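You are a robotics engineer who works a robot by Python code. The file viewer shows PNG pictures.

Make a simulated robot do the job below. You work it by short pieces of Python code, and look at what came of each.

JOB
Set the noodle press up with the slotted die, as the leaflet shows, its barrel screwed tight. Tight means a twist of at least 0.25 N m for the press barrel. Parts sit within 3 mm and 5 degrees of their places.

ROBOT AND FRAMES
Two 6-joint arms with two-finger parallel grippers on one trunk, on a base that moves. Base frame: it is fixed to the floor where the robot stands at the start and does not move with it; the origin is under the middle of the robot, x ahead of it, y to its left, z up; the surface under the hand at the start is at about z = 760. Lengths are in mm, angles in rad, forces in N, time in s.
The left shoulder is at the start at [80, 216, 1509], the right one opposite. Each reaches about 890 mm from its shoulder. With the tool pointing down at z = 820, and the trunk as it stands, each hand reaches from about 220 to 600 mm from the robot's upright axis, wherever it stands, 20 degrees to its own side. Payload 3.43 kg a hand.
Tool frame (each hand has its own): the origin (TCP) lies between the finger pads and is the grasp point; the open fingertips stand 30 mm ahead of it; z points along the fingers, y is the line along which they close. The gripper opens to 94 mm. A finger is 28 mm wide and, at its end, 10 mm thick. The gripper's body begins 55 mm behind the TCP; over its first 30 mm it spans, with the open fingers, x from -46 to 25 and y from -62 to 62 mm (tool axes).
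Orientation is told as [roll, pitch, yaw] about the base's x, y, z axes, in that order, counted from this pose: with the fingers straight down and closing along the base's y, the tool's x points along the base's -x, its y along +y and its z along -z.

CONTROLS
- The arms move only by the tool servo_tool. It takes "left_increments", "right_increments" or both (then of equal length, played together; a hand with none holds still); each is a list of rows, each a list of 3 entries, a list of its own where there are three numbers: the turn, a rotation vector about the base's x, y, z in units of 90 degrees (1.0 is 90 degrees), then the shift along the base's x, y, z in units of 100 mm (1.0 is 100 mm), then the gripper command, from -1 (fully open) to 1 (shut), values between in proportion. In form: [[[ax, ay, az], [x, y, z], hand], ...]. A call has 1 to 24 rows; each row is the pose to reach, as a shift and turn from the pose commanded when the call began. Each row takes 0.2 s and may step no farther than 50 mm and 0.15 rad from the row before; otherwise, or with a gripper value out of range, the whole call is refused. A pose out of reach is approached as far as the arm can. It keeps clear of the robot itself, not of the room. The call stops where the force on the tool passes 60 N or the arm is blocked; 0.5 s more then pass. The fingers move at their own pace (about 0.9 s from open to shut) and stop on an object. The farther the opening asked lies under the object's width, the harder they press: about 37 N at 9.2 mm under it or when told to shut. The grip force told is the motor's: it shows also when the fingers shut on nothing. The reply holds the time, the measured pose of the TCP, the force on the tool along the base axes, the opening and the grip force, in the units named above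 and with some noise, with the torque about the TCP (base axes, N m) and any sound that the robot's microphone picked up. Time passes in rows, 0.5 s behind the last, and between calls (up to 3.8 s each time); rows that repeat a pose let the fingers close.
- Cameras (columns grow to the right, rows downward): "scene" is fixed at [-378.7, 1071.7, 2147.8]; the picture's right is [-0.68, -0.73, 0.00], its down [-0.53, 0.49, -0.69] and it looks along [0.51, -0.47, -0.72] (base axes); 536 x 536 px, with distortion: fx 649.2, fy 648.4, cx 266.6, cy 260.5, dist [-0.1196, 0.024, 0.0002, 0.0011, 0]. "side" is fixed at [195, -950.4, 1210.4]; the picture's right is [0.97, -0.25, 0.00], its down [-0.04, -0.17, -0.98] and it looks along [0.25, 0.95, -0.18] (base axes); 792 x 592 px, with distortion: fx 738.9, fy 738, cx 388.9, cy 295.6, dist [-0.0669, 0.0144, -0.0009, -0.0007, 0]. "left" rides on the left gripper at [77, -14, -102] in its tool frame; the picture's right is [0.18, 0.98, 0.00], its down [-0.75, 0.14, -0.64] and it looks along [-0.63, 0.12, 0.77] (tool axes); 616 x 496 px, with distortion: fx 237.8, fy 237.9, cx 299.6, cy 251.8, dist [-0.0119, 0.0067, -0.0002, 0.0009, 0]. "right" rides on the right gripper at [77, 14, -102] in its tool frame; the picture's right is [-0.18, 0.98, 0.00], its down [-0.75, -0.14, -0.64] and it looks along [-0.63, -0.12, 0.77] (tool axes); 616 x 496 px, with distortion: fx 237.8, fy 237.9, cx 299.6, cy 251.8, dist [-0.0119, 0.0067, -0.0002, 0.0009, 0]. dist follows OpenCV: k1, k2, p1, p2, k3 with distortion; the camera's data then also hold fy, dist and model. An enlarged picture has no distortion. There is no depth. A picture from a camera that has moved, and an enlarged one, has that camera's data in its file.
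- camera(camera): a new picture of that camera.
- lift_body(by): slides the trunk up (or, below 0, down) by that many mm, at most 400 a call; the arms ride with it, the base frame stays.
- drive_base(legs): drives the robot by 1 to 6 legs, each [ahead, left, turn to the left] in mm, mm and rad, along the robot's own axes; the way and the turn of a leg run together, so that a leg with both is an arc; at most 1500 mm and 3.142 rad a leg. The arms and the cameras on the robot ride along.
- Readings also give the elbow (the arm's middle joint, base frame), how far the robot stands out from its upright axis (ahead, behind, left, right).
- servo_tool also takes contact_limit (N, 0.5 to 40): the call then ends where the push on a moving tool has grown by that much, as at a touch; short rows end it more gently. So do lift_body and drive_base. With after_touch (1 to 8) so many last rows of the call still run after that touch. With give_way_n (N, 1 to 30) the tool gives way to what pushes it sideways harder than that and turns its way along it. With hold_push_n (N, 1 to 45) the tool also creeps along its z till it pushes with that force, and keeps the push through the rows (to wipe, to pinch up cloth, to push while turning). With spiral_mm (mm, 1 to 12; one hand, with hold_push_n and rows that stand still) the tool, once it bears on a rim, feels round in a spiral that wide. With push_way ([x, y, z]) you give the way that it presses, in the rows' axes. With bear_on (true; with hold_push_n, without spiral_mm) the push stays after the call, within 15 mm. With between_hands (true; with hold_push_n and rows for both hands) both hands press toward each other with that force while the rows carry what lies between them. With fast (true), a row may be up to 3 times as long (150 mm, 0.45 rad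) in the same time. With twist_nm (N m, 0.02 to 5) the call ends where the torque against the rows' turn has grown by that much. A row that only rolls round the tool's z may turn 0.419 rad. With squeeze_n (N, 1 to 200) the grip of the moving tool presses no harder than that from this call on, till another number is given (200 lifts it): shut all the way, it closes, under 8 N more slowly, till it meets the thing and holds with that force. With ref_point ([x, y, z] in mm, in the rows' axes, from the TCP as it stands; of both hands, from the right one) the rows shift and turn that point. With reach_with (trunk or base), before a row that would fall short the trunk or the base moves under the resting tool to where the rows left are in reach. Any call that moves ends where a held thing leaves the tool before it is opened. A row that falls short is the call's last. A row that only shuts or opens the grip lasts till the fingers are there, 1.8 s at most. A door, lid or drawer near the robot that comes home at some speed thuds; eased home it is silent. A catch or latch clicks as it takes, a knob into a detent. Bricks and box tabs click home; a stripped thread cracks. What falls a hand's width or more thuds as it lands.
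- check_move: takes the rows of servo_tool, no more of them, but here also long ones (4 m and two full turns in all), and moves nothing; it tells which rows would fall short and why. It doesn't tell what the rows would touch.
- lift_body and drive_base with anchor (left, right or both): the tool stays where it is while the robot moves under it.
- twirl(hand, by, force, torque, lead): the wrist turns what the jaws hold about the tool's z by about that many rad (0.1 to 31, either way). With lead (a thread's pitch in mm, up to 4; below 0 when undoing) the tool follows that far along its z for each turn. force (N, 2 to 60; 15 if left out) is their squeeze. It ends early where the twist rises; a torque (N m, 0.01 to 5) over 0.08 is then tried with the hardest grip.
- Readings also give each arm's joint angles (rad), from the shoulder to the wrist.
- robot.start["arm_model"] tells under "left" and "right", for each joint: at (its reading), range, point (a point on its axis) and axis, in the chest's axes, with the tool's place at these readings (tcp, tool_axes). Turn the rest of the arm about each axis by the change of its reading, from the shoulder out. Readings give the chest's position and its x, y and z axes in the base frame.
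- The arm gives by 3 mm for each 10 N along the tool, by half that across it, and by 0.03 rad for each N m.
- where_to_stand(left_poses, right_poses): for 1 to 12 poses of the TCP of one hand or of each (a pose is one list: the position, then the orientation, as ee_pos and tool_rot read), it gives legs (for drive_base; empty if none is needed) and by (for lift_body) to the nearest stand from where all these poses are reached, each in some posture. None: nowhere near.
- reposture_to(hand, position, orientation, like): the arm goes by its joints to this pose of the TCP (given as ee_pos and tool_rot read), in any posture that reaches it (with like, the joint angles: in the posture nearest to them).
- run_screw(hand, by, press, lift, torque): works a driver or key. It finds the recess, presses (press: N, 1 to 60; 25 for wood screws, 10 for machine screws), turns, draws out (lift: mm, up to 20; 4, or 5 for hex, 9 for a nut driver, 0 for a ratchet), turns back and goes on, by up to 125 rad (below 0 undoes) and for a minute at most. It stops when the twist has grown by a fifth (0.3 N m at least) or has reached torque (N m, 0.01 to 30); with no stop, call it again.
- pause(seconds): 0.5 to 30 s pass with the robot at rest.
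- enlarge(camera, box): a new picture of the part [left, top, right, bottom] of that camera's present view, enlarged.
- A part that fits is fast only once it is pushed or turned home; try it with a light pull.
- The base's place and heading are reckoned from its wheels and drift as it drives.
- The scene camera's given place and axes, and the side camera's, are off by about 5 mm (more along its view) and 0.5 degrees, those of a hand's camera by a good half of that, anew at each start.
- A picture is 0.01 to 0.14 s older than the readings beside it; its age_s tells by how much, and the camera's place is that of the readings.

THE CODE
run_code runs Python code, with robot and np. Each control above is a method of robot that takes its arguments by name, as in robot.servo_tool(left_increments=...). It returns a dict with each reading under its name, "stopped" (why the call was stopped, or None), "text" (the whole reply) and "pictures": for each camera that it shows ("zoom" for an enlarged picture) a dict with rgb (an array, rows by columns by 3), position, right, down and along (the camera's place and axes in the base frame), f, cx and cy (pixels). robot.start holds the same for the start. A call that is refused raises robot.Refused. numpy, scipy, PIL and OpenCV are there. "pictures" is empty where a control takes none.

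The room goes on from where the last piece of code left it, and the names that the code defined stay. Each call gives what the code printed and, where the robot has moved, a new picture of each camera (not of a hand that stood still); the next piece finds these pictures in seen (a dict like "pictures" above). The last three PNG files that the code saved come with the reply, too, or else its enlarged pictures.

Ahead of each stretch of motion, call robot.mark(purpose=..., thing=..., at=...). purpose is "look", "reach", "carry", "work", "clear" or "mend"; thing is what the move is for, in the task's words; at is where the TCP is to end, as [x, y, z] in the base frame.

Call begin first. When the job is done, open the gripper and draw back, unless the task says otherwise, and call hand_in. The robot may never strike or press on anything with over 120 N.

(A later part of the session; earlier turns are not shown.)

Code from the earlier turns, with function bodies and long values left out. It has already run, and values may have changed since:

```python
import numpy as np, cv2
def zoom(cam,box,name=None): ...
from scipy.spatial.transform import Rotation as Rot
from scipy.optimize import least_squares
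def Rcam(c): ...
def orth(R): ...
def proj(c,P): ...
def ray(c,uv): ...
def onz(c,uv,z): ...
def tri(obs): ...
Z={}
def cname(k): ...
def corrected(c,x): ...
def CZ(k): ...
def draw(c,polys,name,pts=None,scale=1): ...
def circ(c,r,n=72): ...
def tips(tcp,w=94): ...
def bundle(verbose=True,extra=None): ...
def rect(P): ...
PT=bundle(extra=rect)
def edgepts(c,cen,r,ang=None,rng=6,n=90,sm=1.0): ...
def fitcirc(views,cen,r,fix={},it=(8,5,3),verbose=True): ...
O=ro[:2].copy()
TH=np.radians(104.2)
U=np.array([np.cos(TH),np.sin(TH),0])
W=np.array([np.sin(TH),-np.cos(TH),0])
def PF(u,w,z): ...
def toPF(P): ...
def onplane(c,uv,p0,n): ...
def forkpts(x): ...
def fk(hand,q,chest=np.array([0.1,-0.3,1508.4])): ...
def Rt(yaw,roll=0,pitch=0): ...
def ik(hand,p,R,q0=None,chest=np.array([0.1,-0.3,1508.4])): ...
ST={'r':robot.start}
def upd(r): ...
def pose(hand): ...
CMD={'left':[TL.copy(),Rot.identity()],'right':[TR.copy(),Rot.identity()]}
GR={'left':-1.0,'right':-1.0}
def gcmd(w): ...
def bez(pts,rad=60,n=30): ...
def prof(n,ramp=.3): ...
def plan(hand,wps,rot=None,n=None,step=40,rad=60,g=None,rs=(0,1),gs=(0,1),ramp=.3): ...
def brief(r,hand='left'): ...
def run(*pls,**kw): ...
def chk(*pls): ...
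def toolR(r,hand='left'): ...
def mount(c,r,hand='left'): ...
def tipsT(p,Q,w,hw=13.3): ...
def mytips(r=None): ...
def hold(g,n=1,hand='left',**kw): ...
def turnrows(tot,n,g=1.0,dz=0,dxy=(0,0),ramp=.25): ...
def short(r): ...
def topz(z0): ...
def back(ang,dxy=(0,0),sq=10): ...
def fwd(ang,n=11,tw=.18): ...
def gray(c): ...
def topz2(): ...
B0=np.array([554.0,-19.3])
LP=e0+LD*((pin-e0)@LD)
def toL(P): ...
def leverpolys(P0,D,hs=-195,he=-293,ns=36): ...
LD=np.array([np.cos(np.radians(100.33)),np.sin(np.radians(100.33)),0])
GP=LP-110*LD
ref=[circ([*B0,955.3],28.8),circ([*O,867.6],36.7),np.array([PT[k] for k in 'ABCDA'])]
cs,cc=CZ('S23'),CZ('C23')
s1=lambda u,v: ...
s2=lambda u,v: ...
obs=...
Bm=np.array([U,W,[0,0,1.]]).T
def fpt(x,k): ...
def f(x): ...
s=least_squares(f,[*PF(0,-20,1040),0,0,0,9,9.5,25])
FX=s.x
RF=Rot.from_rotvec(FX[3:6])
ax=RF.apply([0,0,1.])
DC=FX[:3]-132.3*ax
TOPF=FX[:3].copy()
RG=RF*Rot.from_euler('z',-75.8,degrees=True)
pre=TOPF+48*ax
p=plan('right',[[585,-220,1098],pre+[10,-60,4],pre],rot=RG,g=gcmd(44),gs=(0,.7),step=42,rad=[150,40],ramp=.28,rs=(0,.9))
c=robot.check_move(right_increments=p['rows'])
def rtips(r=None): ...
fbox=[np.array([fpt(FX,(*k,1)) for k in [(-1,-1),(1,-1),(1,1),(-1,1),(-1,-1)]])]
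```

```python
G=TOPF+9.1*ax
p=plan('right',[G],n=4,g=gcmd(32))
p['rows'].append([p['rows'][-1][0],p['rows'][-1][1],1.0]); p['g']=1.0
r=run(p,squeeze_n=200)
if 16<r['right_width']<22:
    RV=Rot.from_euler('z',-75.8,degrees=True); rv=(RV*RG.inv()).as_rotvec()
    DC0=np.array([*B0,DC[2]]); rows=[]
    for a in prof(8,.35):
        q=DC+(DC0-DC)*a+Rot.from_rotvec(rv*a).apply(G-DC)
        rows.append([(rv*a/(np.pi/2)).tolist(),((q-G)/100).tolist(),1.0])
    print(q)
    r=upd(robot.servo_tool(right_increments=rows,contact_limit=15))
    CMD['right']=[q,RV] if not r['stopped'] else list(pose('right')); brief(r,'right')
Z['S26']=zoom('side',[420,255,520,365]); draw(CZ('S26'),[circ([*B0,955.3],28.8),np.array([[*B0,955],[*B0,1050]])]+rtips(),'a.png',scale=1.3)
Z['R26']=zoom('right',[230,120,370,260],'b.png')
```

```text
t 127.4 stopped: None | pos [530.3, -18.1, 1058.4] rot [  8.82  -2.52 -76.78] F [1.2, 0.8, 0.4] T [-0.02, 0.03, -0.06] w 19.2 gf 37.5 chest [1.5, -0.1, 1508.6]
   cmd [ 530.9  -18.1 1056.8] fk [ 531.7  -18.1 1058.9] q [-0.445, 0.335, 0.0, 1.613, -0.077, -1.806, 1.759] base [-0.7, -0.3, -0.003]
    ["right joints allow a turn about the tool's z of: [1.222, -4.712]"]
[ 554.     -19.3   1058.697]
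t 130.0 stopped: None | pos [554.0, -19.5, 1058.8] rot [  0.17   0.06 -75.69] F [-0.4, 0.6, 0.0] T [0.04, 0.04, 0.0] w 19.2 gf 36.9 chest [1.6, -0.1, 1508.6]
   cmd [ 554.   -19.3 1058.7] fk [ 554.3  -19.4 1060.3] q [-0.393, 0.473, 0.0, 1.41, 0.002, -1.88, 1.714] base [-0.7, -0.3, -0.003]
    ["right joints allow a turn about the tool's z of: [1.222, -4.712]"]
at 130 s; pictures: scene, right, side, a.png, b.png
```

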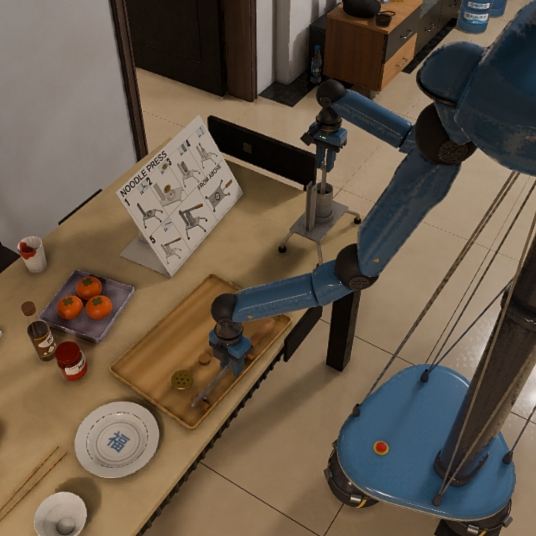

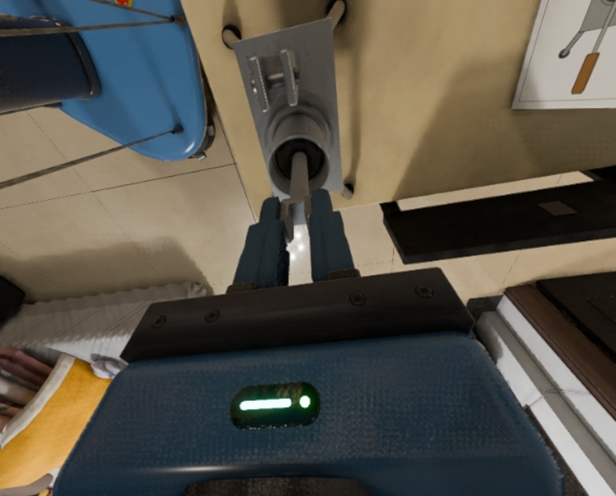

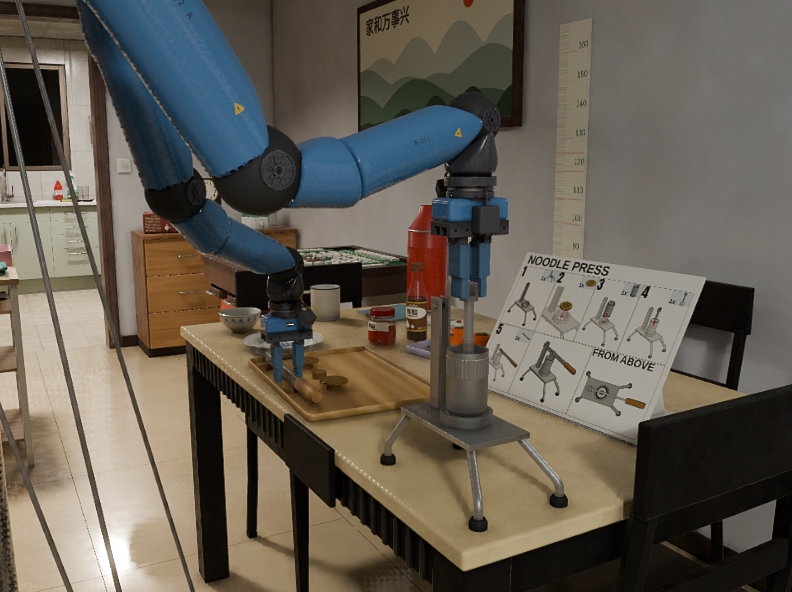

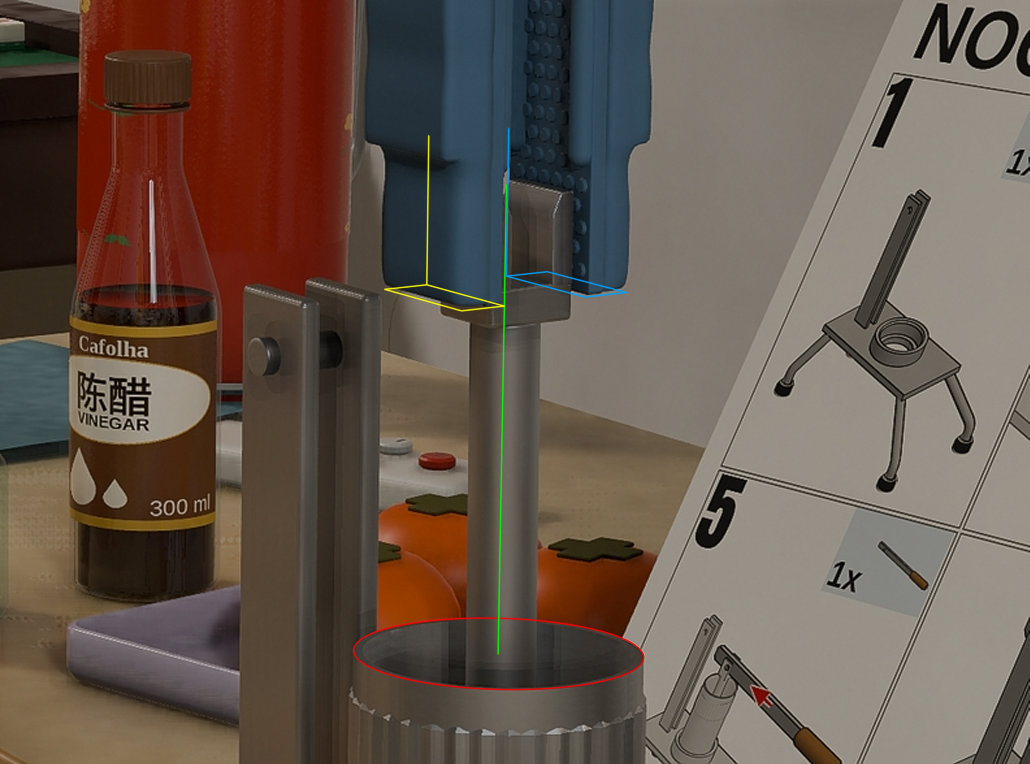

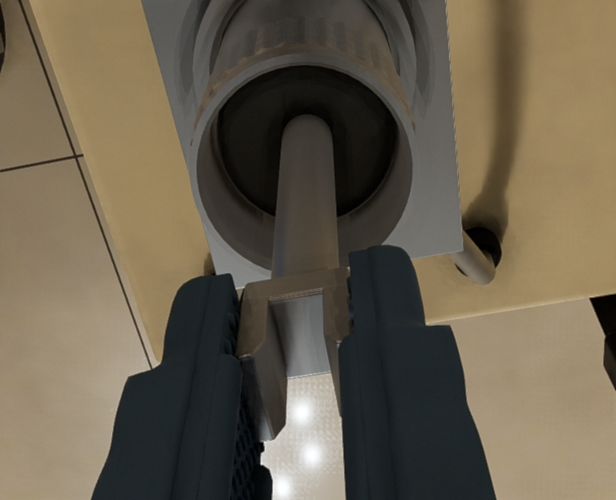

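```python
robot.mark(purpose='mend',thing='plunger',at=[554,-19,1007])
p0=CMD['right'][0].copy()
rows=[[[0,0,0],[0,0,-d/100],1.0] for d in [4,12,24,36,44,48,51,53,54.5]]
r=upd(robot.servo_tool(right_increments=rows,contact_limit=6))
CMD['right'][0]=np.array([p0[0],p0[1],r['right_ee_pos'][2]]); brief(r,'right')
if r['right_ee_pos'][2]<1010:
    robot.mark(purpose='clear',thing='plunger',at=[554,-19,1007])
    r=hold(gcmd(44),1,hand='right')
Z['S27']=zoom('side',[420,280,520,365]); draw(CZ('S27'),[circ([*B0,955.3],28.8),np.array([[*B0,955],[*B0,997.5]])],'a.png',scale=1.3)
Z['R27']=zoom('right',[230,120,370,260],'b.png')
```

```text
t 133.0 stopped: None | pos [553.7, -19.2, 1007.8] rot [  0.06   0.06 -75.69] F [-0.1, -0.4, 5.7] T [0.03, 0.11, 0.03] w 19.2 gf 36.8 chest [-0.9, -0.2, 1507.4]
   cmd [ 554.   -19.3 1007.8] fk [ 553.8  -19.9 1007.6] q [-0.391, 0.459, 0.0, 1.269, 0.002, -1.726, 1.712] base [-0.7, -0.3, -0.003]
    ["right joints allow a turn about the tool's z of: [1.222, -4.712]"]
t 134.2 stopped: None | pos [554.2, -19.1, 1007.4] rot [ -0.06   0.   -75.69] F [0.0, 0.3, 0.4] T [0.01, 0.0, -0.01] w 44.1 gf 0.0 chest [0.2, -0.0, 1507.2]
   cmd [ 554.   -19.3 1007.8] fk [ 554.3  -19.9 1006.4] q [-0.391, 0.459, 0.0, 1.267, 0.002, -1.726, 1.712] base [-0.7, -0.3, -0.003]
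    ["right joints allow a turn about the tool's z of: [1.222, -4.712]"]
at 134 s; pictures: scene, right, side, a.png, b.png
```

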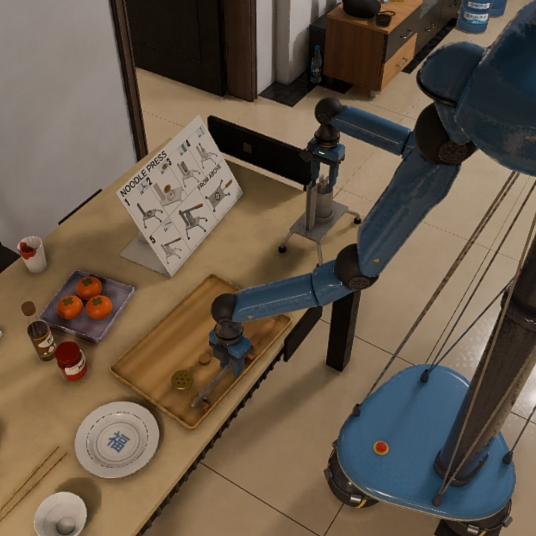

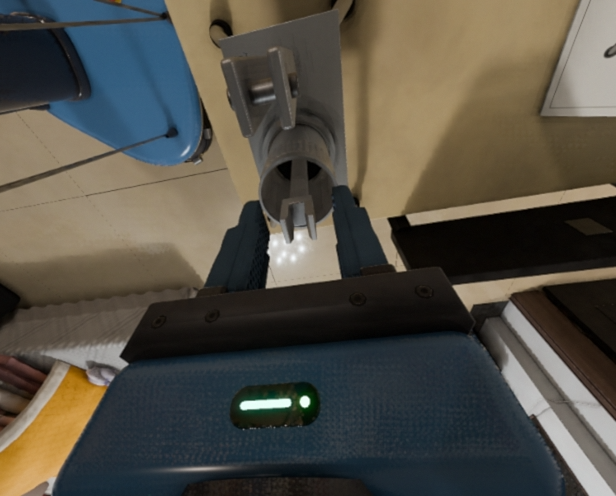

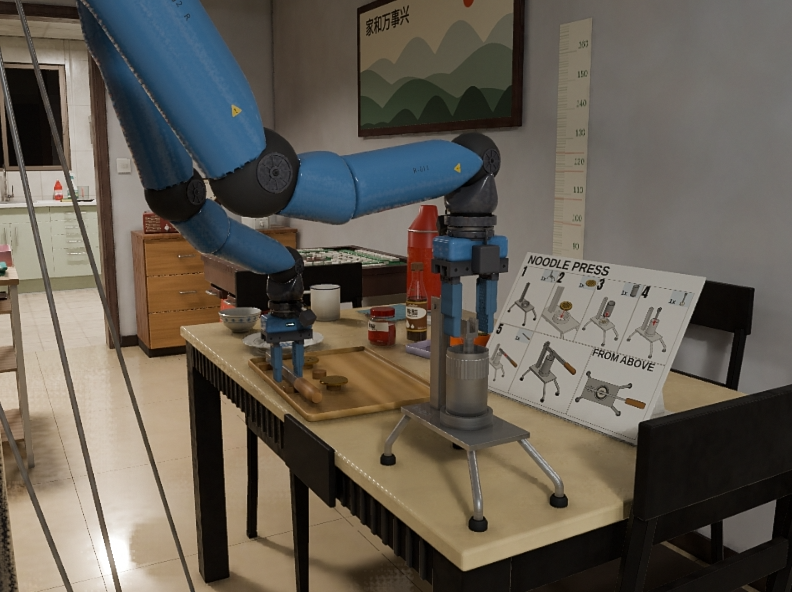

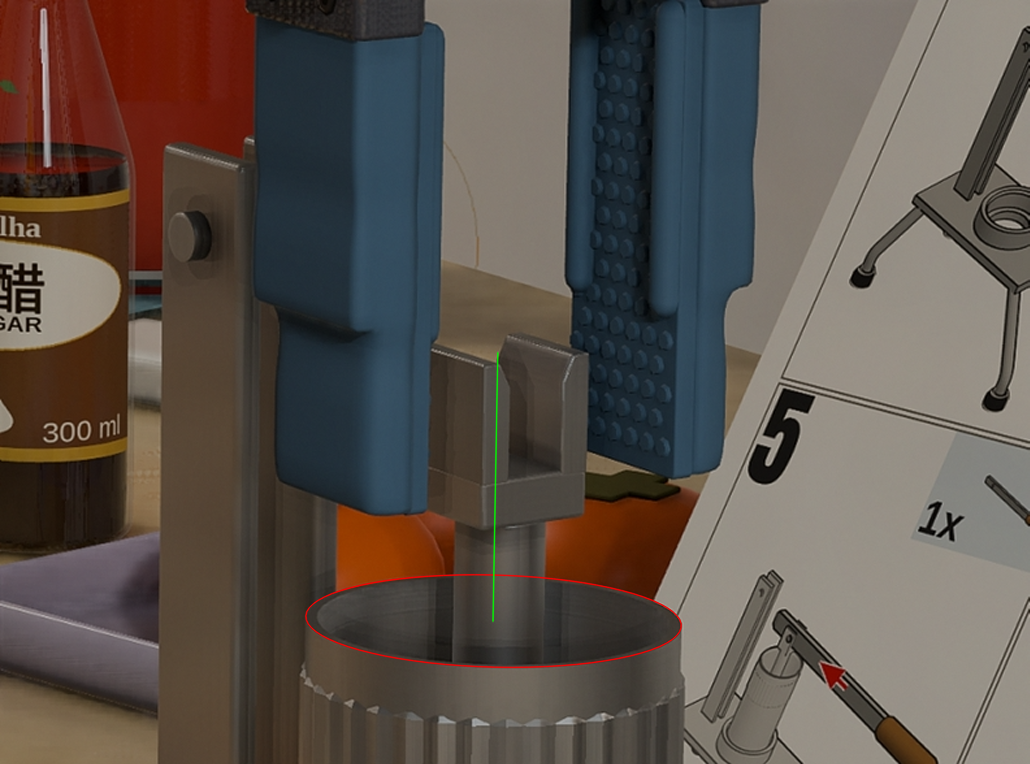

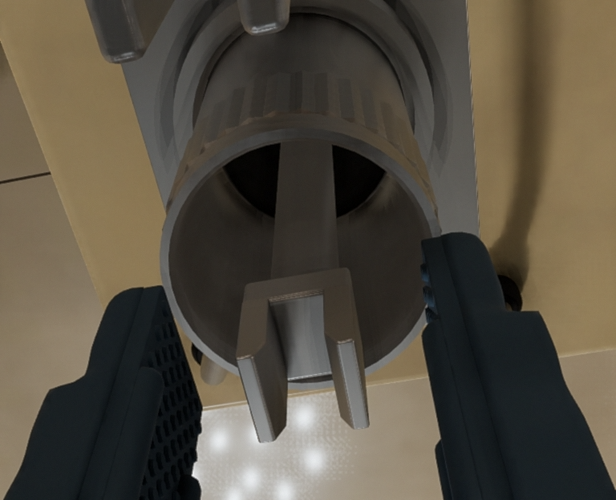

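```python
Z['R28']=zoom('right',[200,35,350,255],'a.png')
robot.mark(purpose='clear',thing='plunger',at=[575,-450,1100])
CMD['right']=[np.array([554.2,-19.3,1005.5]),RV]
p=plan('right',[[554.2,-19.3,1060],[605,-230,1092],[578,-450,1100]],step=45,rad=[25,150],ramp=.28)
c=robot.check_move(right_increments=p['rows']); print(c['text'],len(p['rows']))
if c['text'].startswith('every'): r=run(p)
Z['S28']=zoom('side',[425,290,495,360],'b.png'); Z['C28']=zoom('scene',[302,172,342,212],'c.png')
```

```text
every row is in reach 14
t 137.5 stopped: None | pos [579.5, -451.5, 1099.7] rot [ -0.06   0.   -75.69] F [-0.1, -0.3, 0.6] T [0.02, 0.01, -0.01] w 44.1 gf 0.1 chest [0.2, -0.0, 1507.2]
   cmd [ 578. -450. 1100.] fk [ 577.4 -450.8 1098.6] q [0.442, 0.613, 0.0, 1.299, 0.002, -1.913, 0.88] base [-0.7, -0.3, -0.003]
    ["right joints allow a turn about the tool's z of: [2.094, -3.84]"]
at 137 s; pictures: scene, right, side, a.png, b.png, c.png
```

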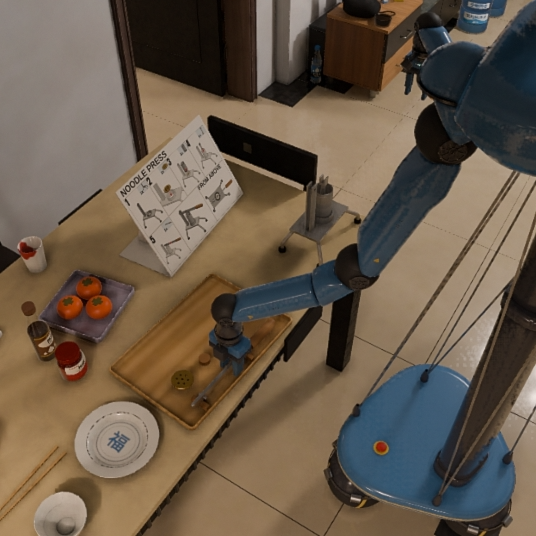

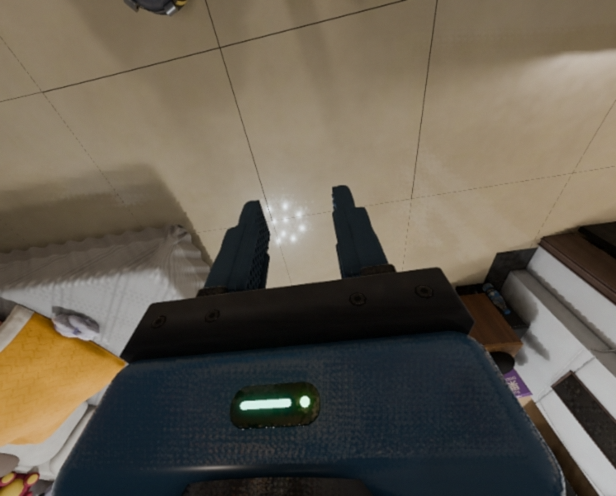

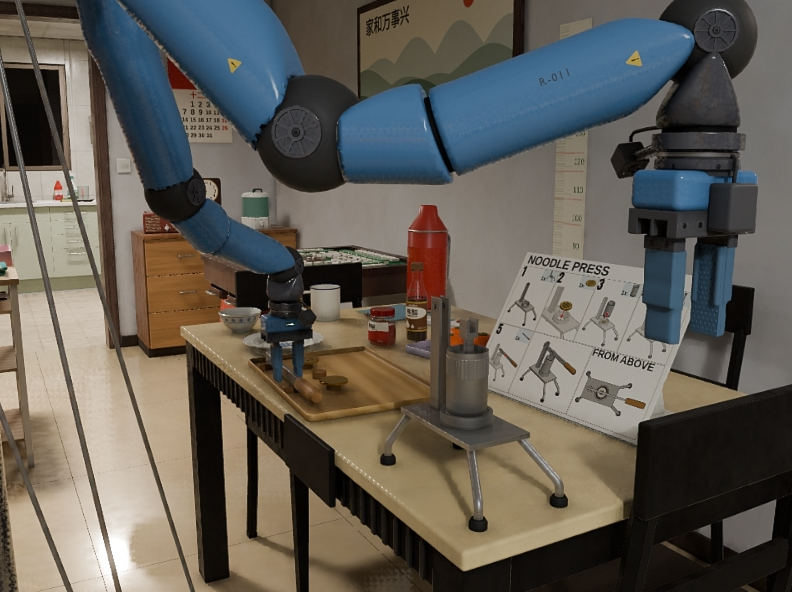

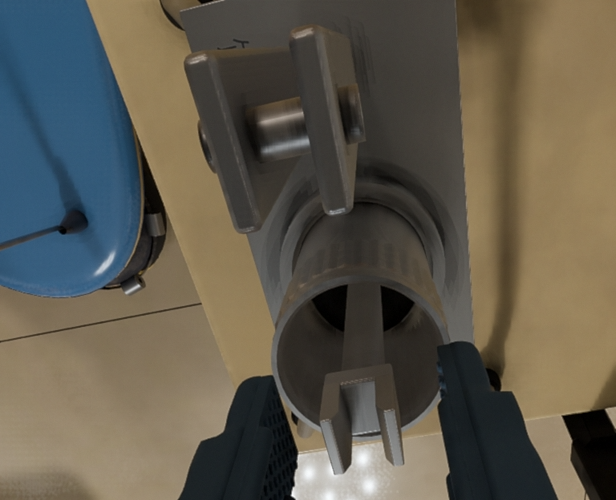

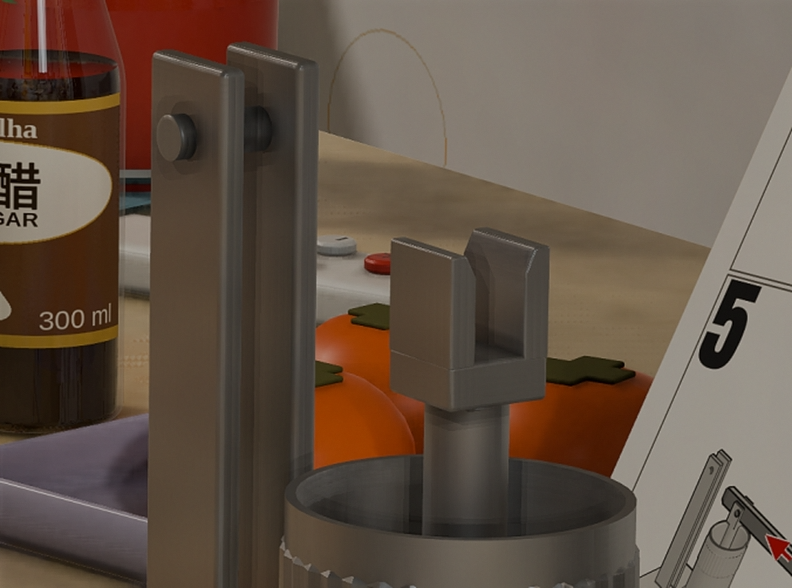

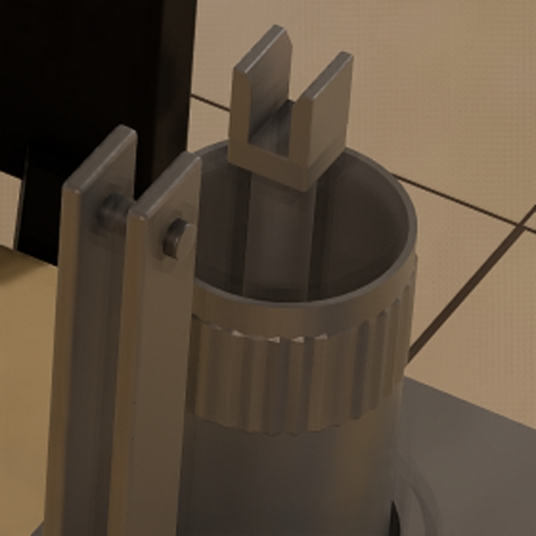

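```python
cs,cc,cr=CZ('S28'),CZ('C28'),CZ('R28')
def boxfit(obs,x0,fixh=None):
    def P(x,k):
        a=x[3]; u=np.array([np.cos(a),np.sin(a),0]); w=np.array([np.sin(a),-np.cos(a),0])
        return x[:3]+k[0]*x[4]*u+k[1]*x[5]*w+np.array([0,0,(k[2]-1)*x[6]])
    def f(x):
        return np.concatenate([(proj(c,P(x,k))[0]-uv)*np.linalg.norm(P(x,k)-c['position'])/c['f'] for c,k,uv in obs]+[[(x[6]-x0[6])*.01]])
    s=least_squares(f,x0); print(toPF(s.x[:3]),'dir',np.degrees(s.x[3]).round(2),s.x[4:].round(2),'rms',np.sqrt(np.mean(s.fun**2)).round(2)); return s.x
fo=[(cs,(1,-1,1),(392,238)),(cs,(-1,-1,1),(452,256)),(cs,(-1,1,1),(549,247)),(cs,(1,1,1),(486,228)),(cs,(1,-1,0),(390,391)),(cs,(-1,-1,0),(449,412)),(cs,(-1,1,0),(545,399)),
    (cc,(1,1,1),(233,69)),(cc,(-1,1,1),(276,25)),(cc,(1,-1,1),(312,101)),(cc,(-1,-1,1),(354,55)),(cc,(1,1,0),(228,160)),(cc,(1,-1,0),(305,192)),(cc,(-1,-1,0),(345,146))]
FK=boxfit(fo,[554,-19,997.5,TH,8.7,9.5,25])
po=[(cs,(1,-1,1),(153,51)),(cs,(-1,-1,1),(223,68)),(cs,(-1,1,1),(318,61)),(cs,(1,1,1),(247,42)),(cc,(1,1,1),(62,187)),(cc,(-1,1,1),(121,124)),(cc,(1,-1,1),(144,220)),(cc,(-1,-1,1),(202,157))]
PO=boxfit(po,[*PF(70,0,1017.6),TH,12,9.7,25])
print('right cam:')
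for nm,z,L in [('fork',997.5,[(320,420),(397,407),(335,475),(404,463)]),('post',1017.6,[(183,57),(321,24),(237,235),(352,211)]),('gap',1017.6,[(208,52),(290,33),(259,229),(327,215)])]:
    print(nm,[toPF(onz(cr,uv,z))[:2].tolist() for uv in L])
print('floor',[toPF(onplane(cs,uv,FK[:3]-FK[4]*U,U)) for uv in [(474,365),(523,358)]])
print('post pin',[toPF(onplane(cs,uv,PO[:3]-13*W,W)) for uv in [(170,115),(170,161)]])
```

```text
[ -0.2   0.6 997.8] dir 103.87 [ 8.81  9.42 25.26] rms 0.22
[  70.6    0.1 1017.7] dir 103.5 [11.65  9.63 25.  ] rms 0.35
right cam:
fork [[10.8, -9.6], [11.0, 9.8], [-6.8, -9.7], [-6.2, 9.2]]
post [[82.8, -10.0], [82.6, 9.4], [59.7, -10.3], [59.8, 8.9]]
gap [[82.6, -6.5], [82.5, 5.1], [59.9, -6.5], [59.9, 4.9]]
floor [array([ -9. ,  -4.2, 979.7]), array([ -9. ,   5.5, 979.8])]
post pin [array([  70.3,  -12.9, 1008.8]), array([  70.2,  -12.9, 1000.7])]
at 137 s; pictures: none, as the robot has not moved
```

```python
robot.mark(purpose='reach',thing='lever',at=[float(GP[0]),float(GP[1]),809])
CMD['left']=[np.array([364.6,499.9,805.8]),Rot.from_euler('z',100.55,degrees=True)]
d=np.array([0,0,3.2]); rz=np.radians(100.33-100.55)/(np.pi/2)
rows=[[[0,0,rz],(d/100).tolist(),gcmd(22)],[[0,0,rz],(d/100).tolist(),1.0]]
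r=upd(robot.servo_tool(left_increments=rows)); GR['left']=1.0
CMD['left']=[CMD['left'][0]+d,Rot.from_euler('z',100.33,degrees=True)]; brief(r)
Z['S29']=zoom('side',[255,335,335,410]); draw(CZ('S29'),mytips()+leverpolys(LP,LD,hs=-187,ns=34.5),'a.png',scale=1.3)
TH2=np.radians(2); RL=Rot.from_rotvec(-TH2*W)*Rot.from_euler('z',104.1,degrees=True)
p=plan('left',[[364.6,499.9,885],[405,200,1000],PF(-112,-95,1044),PF(-108,0.4,1044),PF(-95,0.4,1038)],rot=RL,n=24,rad=[55,150,60,8],ramp=.28,rs=(.15,.9))
print(np.linalg.norm(np.diff(p['pos'],axis=0),axis=1).max()); print(np.array([toPF(a) for a in p['pos'][-9:]]))
c=robot.check_move(left_increments=p['rows']); print(c['text'])
```

```text
t 138.3 stopped: None | pos [363.5, 500.0, 808.9] rot [ -0.11   0.11 100.67] F [-1.2, 0.5, 0.8] T [0.02, 0.02, -0.01] w 7.5 gf 37.1 chest [0.2, -0.1, 1507.2]
   cmd [364.6 499.9 809. ] fk [364.2 500.3 809. ] q [0.787, 0.232, 0.0, 0.969, 0.002, -1.199, 0.969] base [-0.7, -0.3, -0.003]
    ["left joints allow a turn about the tool's z of: [3.84, -1.92]"]
43.68302673187032
[[  44.   -93.2 1025. ]
 [   0.7  -93.7 1030.3]
 [ -42.5  -94.2 1035.5]
 [ -83.6  -90.  1040.6]
 [-108.5  -63.9 1043.7]
 [-109.4  -32.2 1044. ]
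 [-108.4   -8.2 1044. ]
 [ -99.6    0.4 1040.1]
 [ -95.     0.4 1038. ]]
every row is in reach
at 138 s; pictures: scene, left, side, a.png
```

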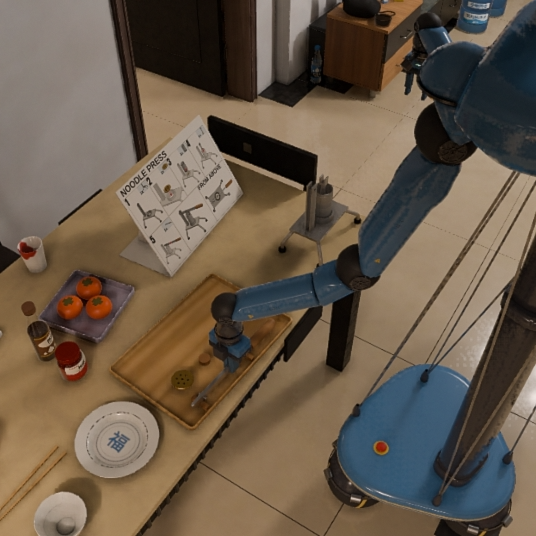

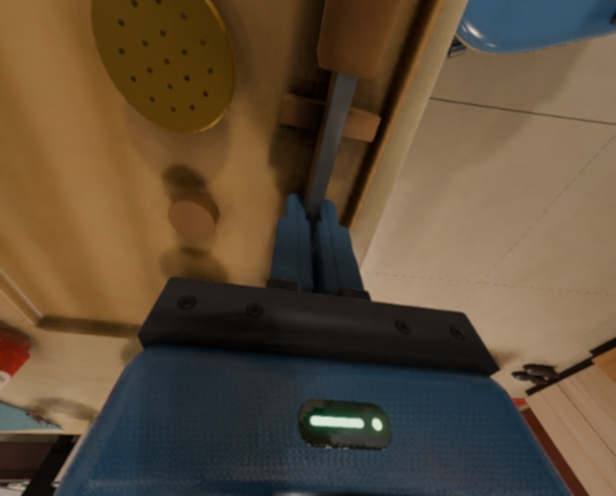

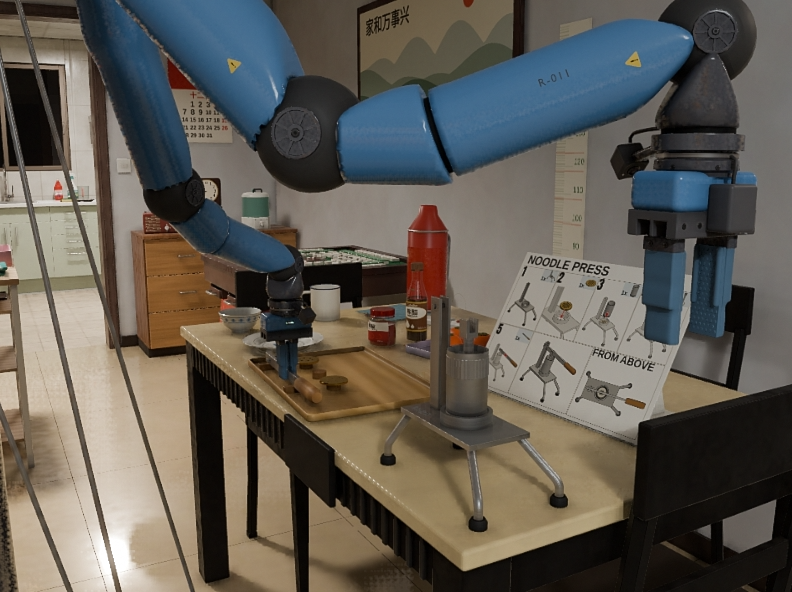

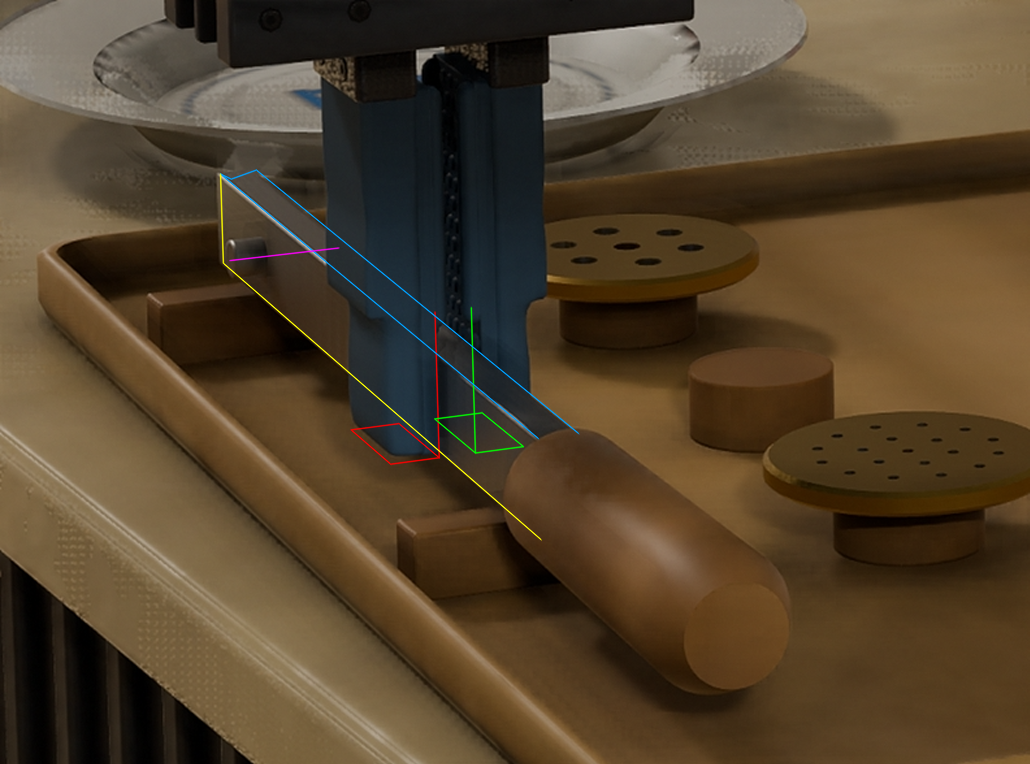

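```python
robot.mark(purpose='carry',thing='lever',at=[float(v) for v in PF(-55.5,0.4,1009)])
r=run(plan('left',[CMD['left'][0]+[0,0,14]],n=3))
ok=r['left_contact_force'][2]<-1.5 and 6<r['left_width']<9 and abs(r['left_ft_torque'][0])<.2
if ok:
    p=plan('left',[[364.6,499.9,885],[405,200,1000],PF(-112,-95,1044),PF(-108,0.4,1044),PF(-95,0.4,1038)],rot=RL,n=24,rad=[55,150,60,8],ramp=.28,rs=(.15,.9))
    r=run(p)
def levermodel(r=None):
    r=r or ST['r']; Q=toolR(r); D=-Q[:,0]; return np.array(r['left_ee_pos'])+Q@np.array([-110,0,19.]),D
P0,D=levermodel(); print(toPF(P0))
Z['S30']=zoom('side',[422,275,522,350]); Z['C30']=zoom('scene',[300,155,350,205])
draw(CZ('S30'),leverpolys(P0,D,hs=-187,ns=34.5),'a.png',scale=1.5); draw(CZ('C30'),leverpolys(P0,D,hs=-187,ns=34.5),'b.png',scale=2);
```

```text
t 139.3 stopped: None | pos [364.1, 500.4, 822.7] rot [ -0.06  -0.17 100.55] F [-0.7, -0.2, -2.9] T [0.21, 0.01, -0.01] w 7.5 gf 36.9 chest [0.3, 0.1, 1507.2]
   cmd [364.6 499.9 823. ] fk [363.9 499.7 822.2] q [0.784, 0.206, 0.0, 1.052, -0.003, -1.255, 0.972] base [-0.7, -0.3, -0.003]
    ["left joints allow a turn about the tool's z of: [3.84, -1.92]"]
[660.6 -49.7 804. ]
at 139 s; pictures: scene, left, side, a.png, b.png
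```

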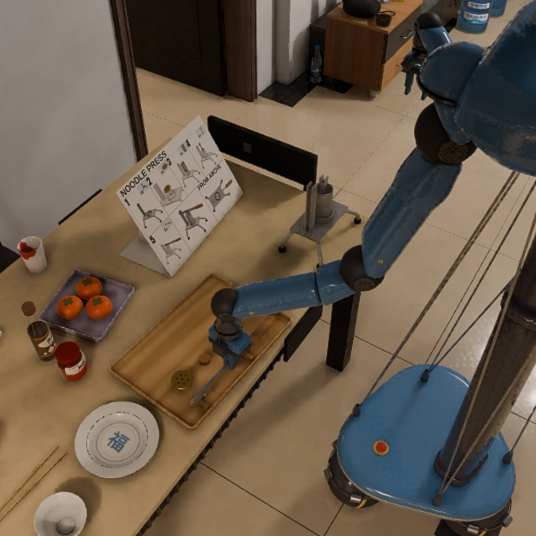

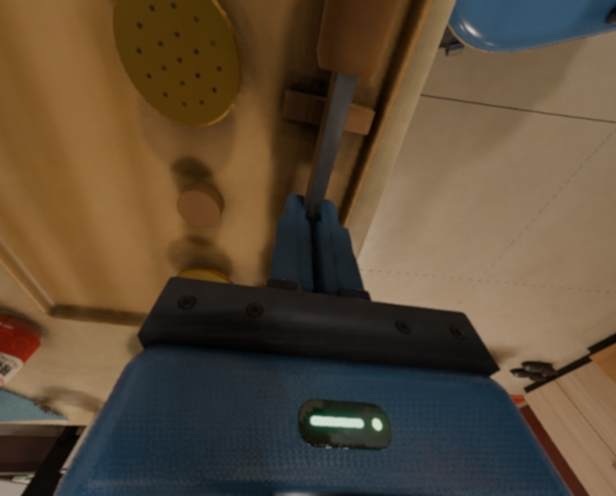

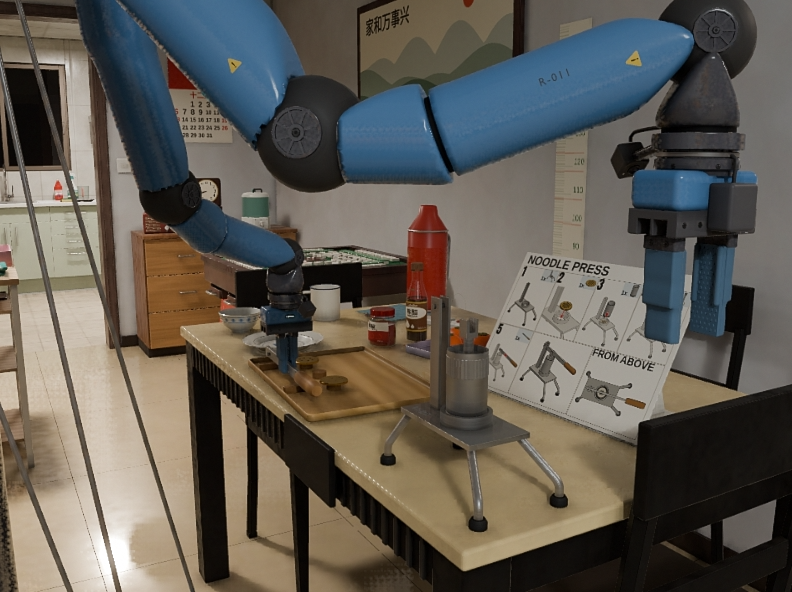

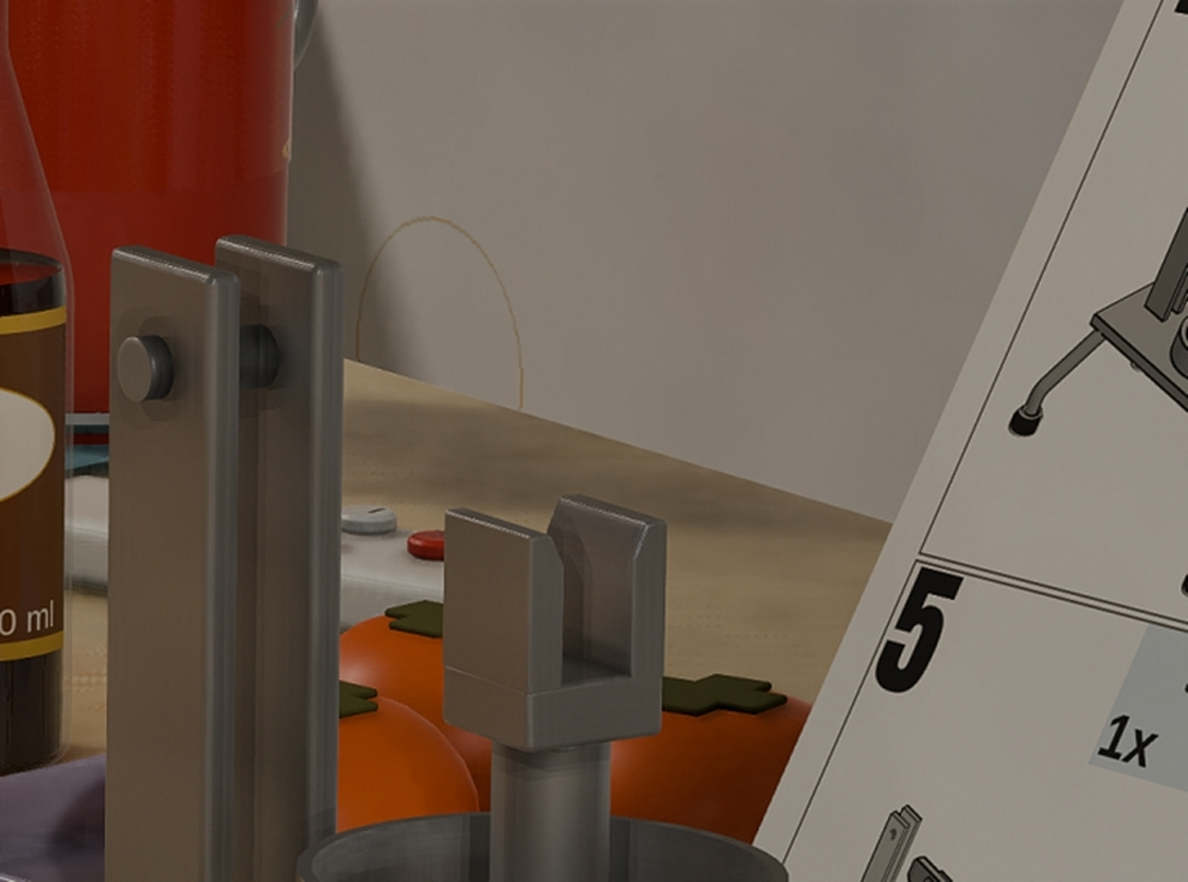

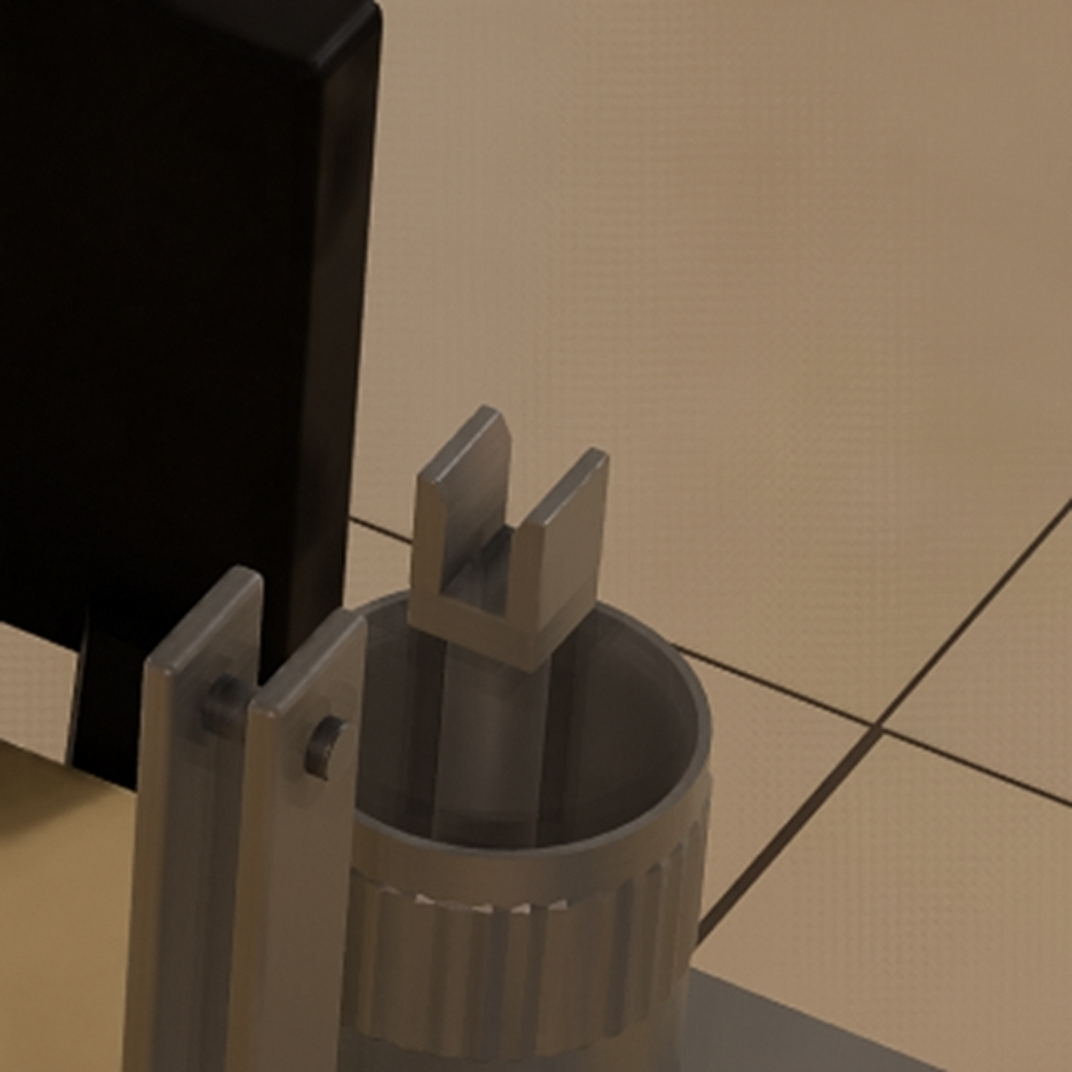

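```python
Z['S31']=zoom('side',[255,335,335,410]); draw(CZ('S31'),leverpolys(P0,D,hs=-187,ns=34.5),'a.png',scale=1.3)
Z['C31']=zoom('scene',[180,305,290,415]); draw(CZ('C31'),leverpolys(P0,D,hs=-187,ns=34.5),'b.png',scale=2)
Z['L31']=zoom('left',[250,0,420,230],'c.png')
```

```text
at 139 s; pictures: a.png, b.png, c.png
```

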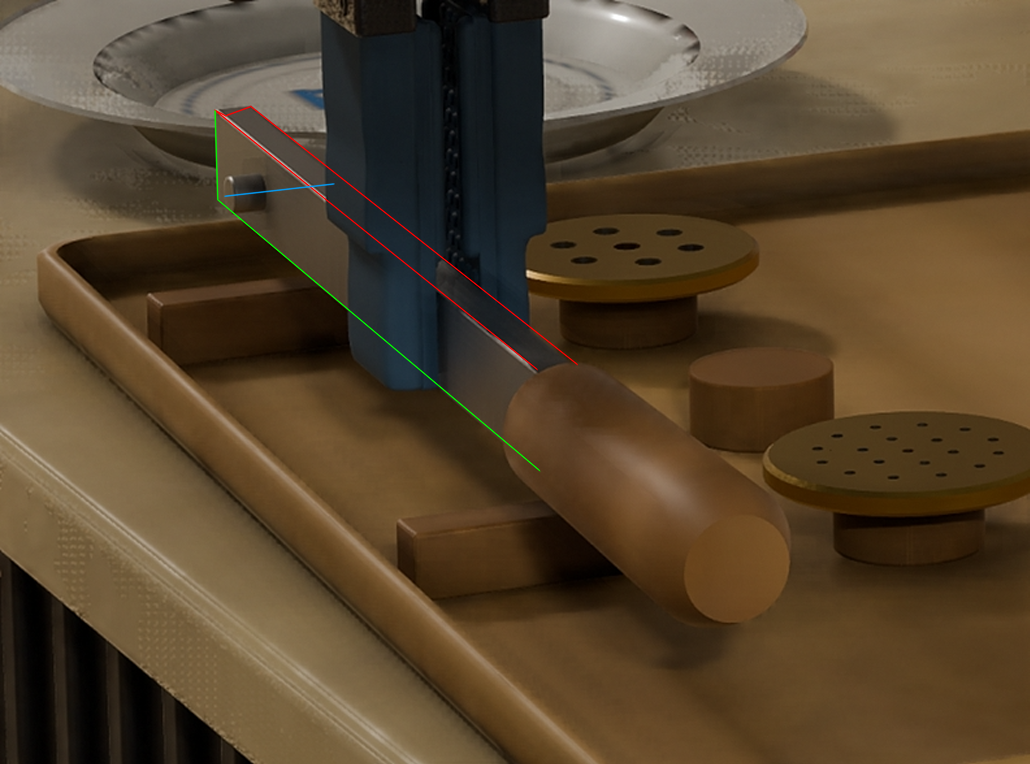

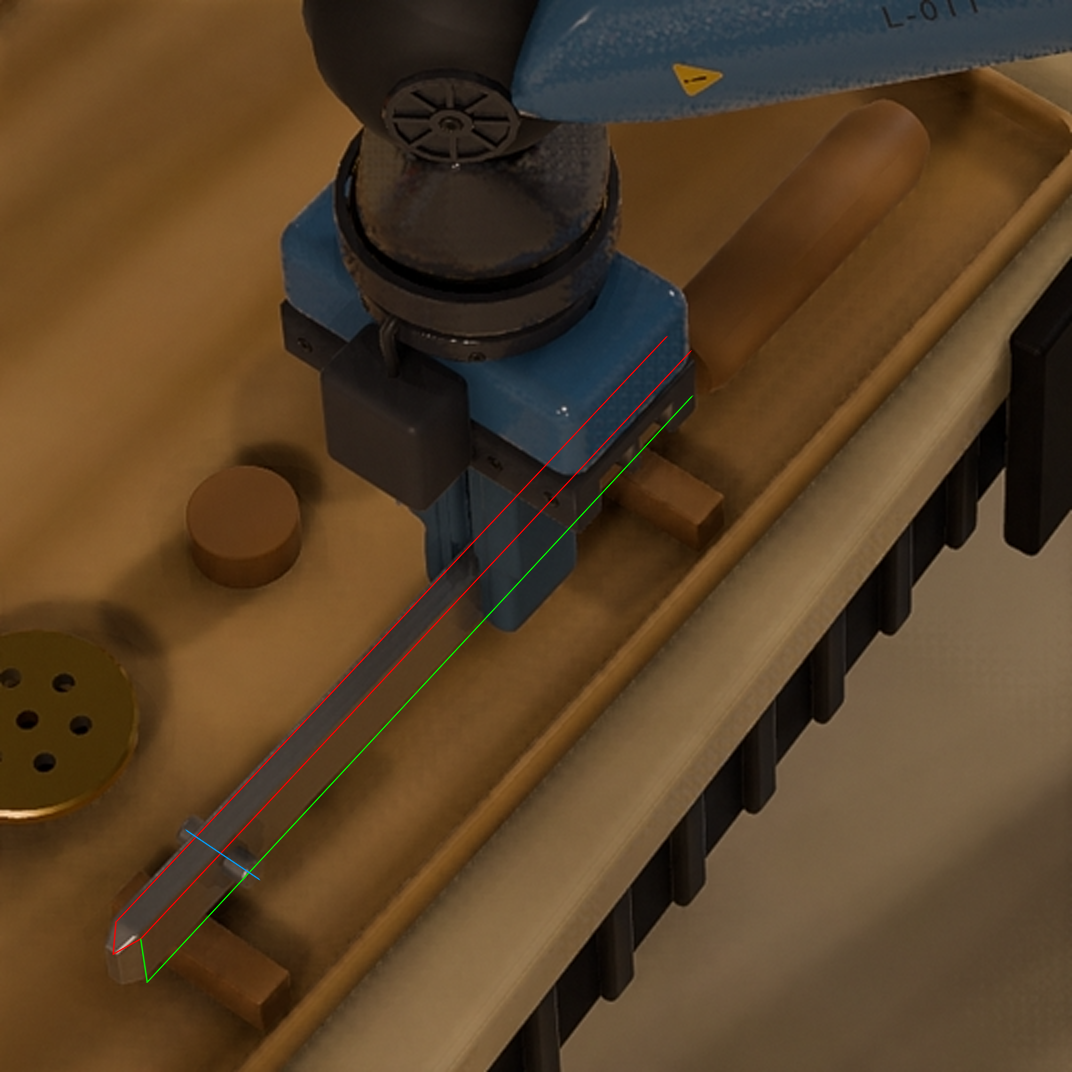

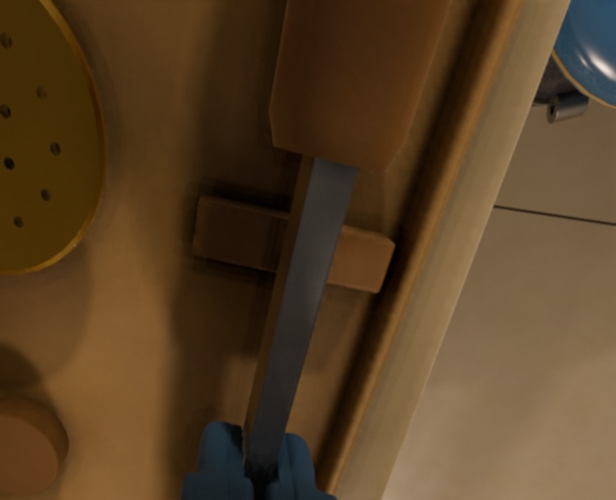

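```python
robot.mark(purpose='carry',thing='lever',at=[float(v) for v in PF(-55.5,0.4,1009)])
p=plan('left',[[366,495,885],[405,200,1000],PF(-112,-95,1044),PF(-108,0.4,1044),PF(-95,0.4,1038)],rot=RL,n=24,rad=[55,150,60,8],ramp=.3,rs=(.15,.9))
r=run(p)
P0,D=levermodel(); print(toPF(P0),np.degrees(np.arcsin(D[2])))
Z['S30']=zoom('side',[422,275,522,350]); Z['C30']=zoom('scene',[300,155,350,205])
draw(CZ('S30'),leverpolys(P0,D,hs=-187,ns=34.5),'a.png',scale=1.5); draw(CZ('C30'),leverpolys(P0,D,hs=-187,ns=34.5),'b.png',scale=2)
Z['S30b']=zoom('side',[422,255,622,400]); draw(CZ('S30b'),leverpolys(P0,D,hs=-187,ns=34.5),'c.png',scale=1.5);
```

```text
t 144.4 stopped: None | pos [576.6, -109.4, 1036.6] rot [  0.17   2.01 103.93] F [0.1, 0.0, -4.6] T [0.17, -0.01, 0.0] w 7.5 gf 36.8 chest [0.7, -0.2, 1507.2]
   cmd [ 577.8 -111.6 1038. ] fk [ 577.1 -110.  1036.8] q [-0.571, 0.731, 0.0, 0.892, 0.026, -1.597, 2.388] base [-0.7, -0.3, -0.003]
    ["left joints allow a turn about the tool's z of: [5.411, -0.524]"]
[  16.7    0.2 1013.8] -2.0053522829578814
at 144 s; pictures: scene, left, side, a.png, b.png, c.png
```

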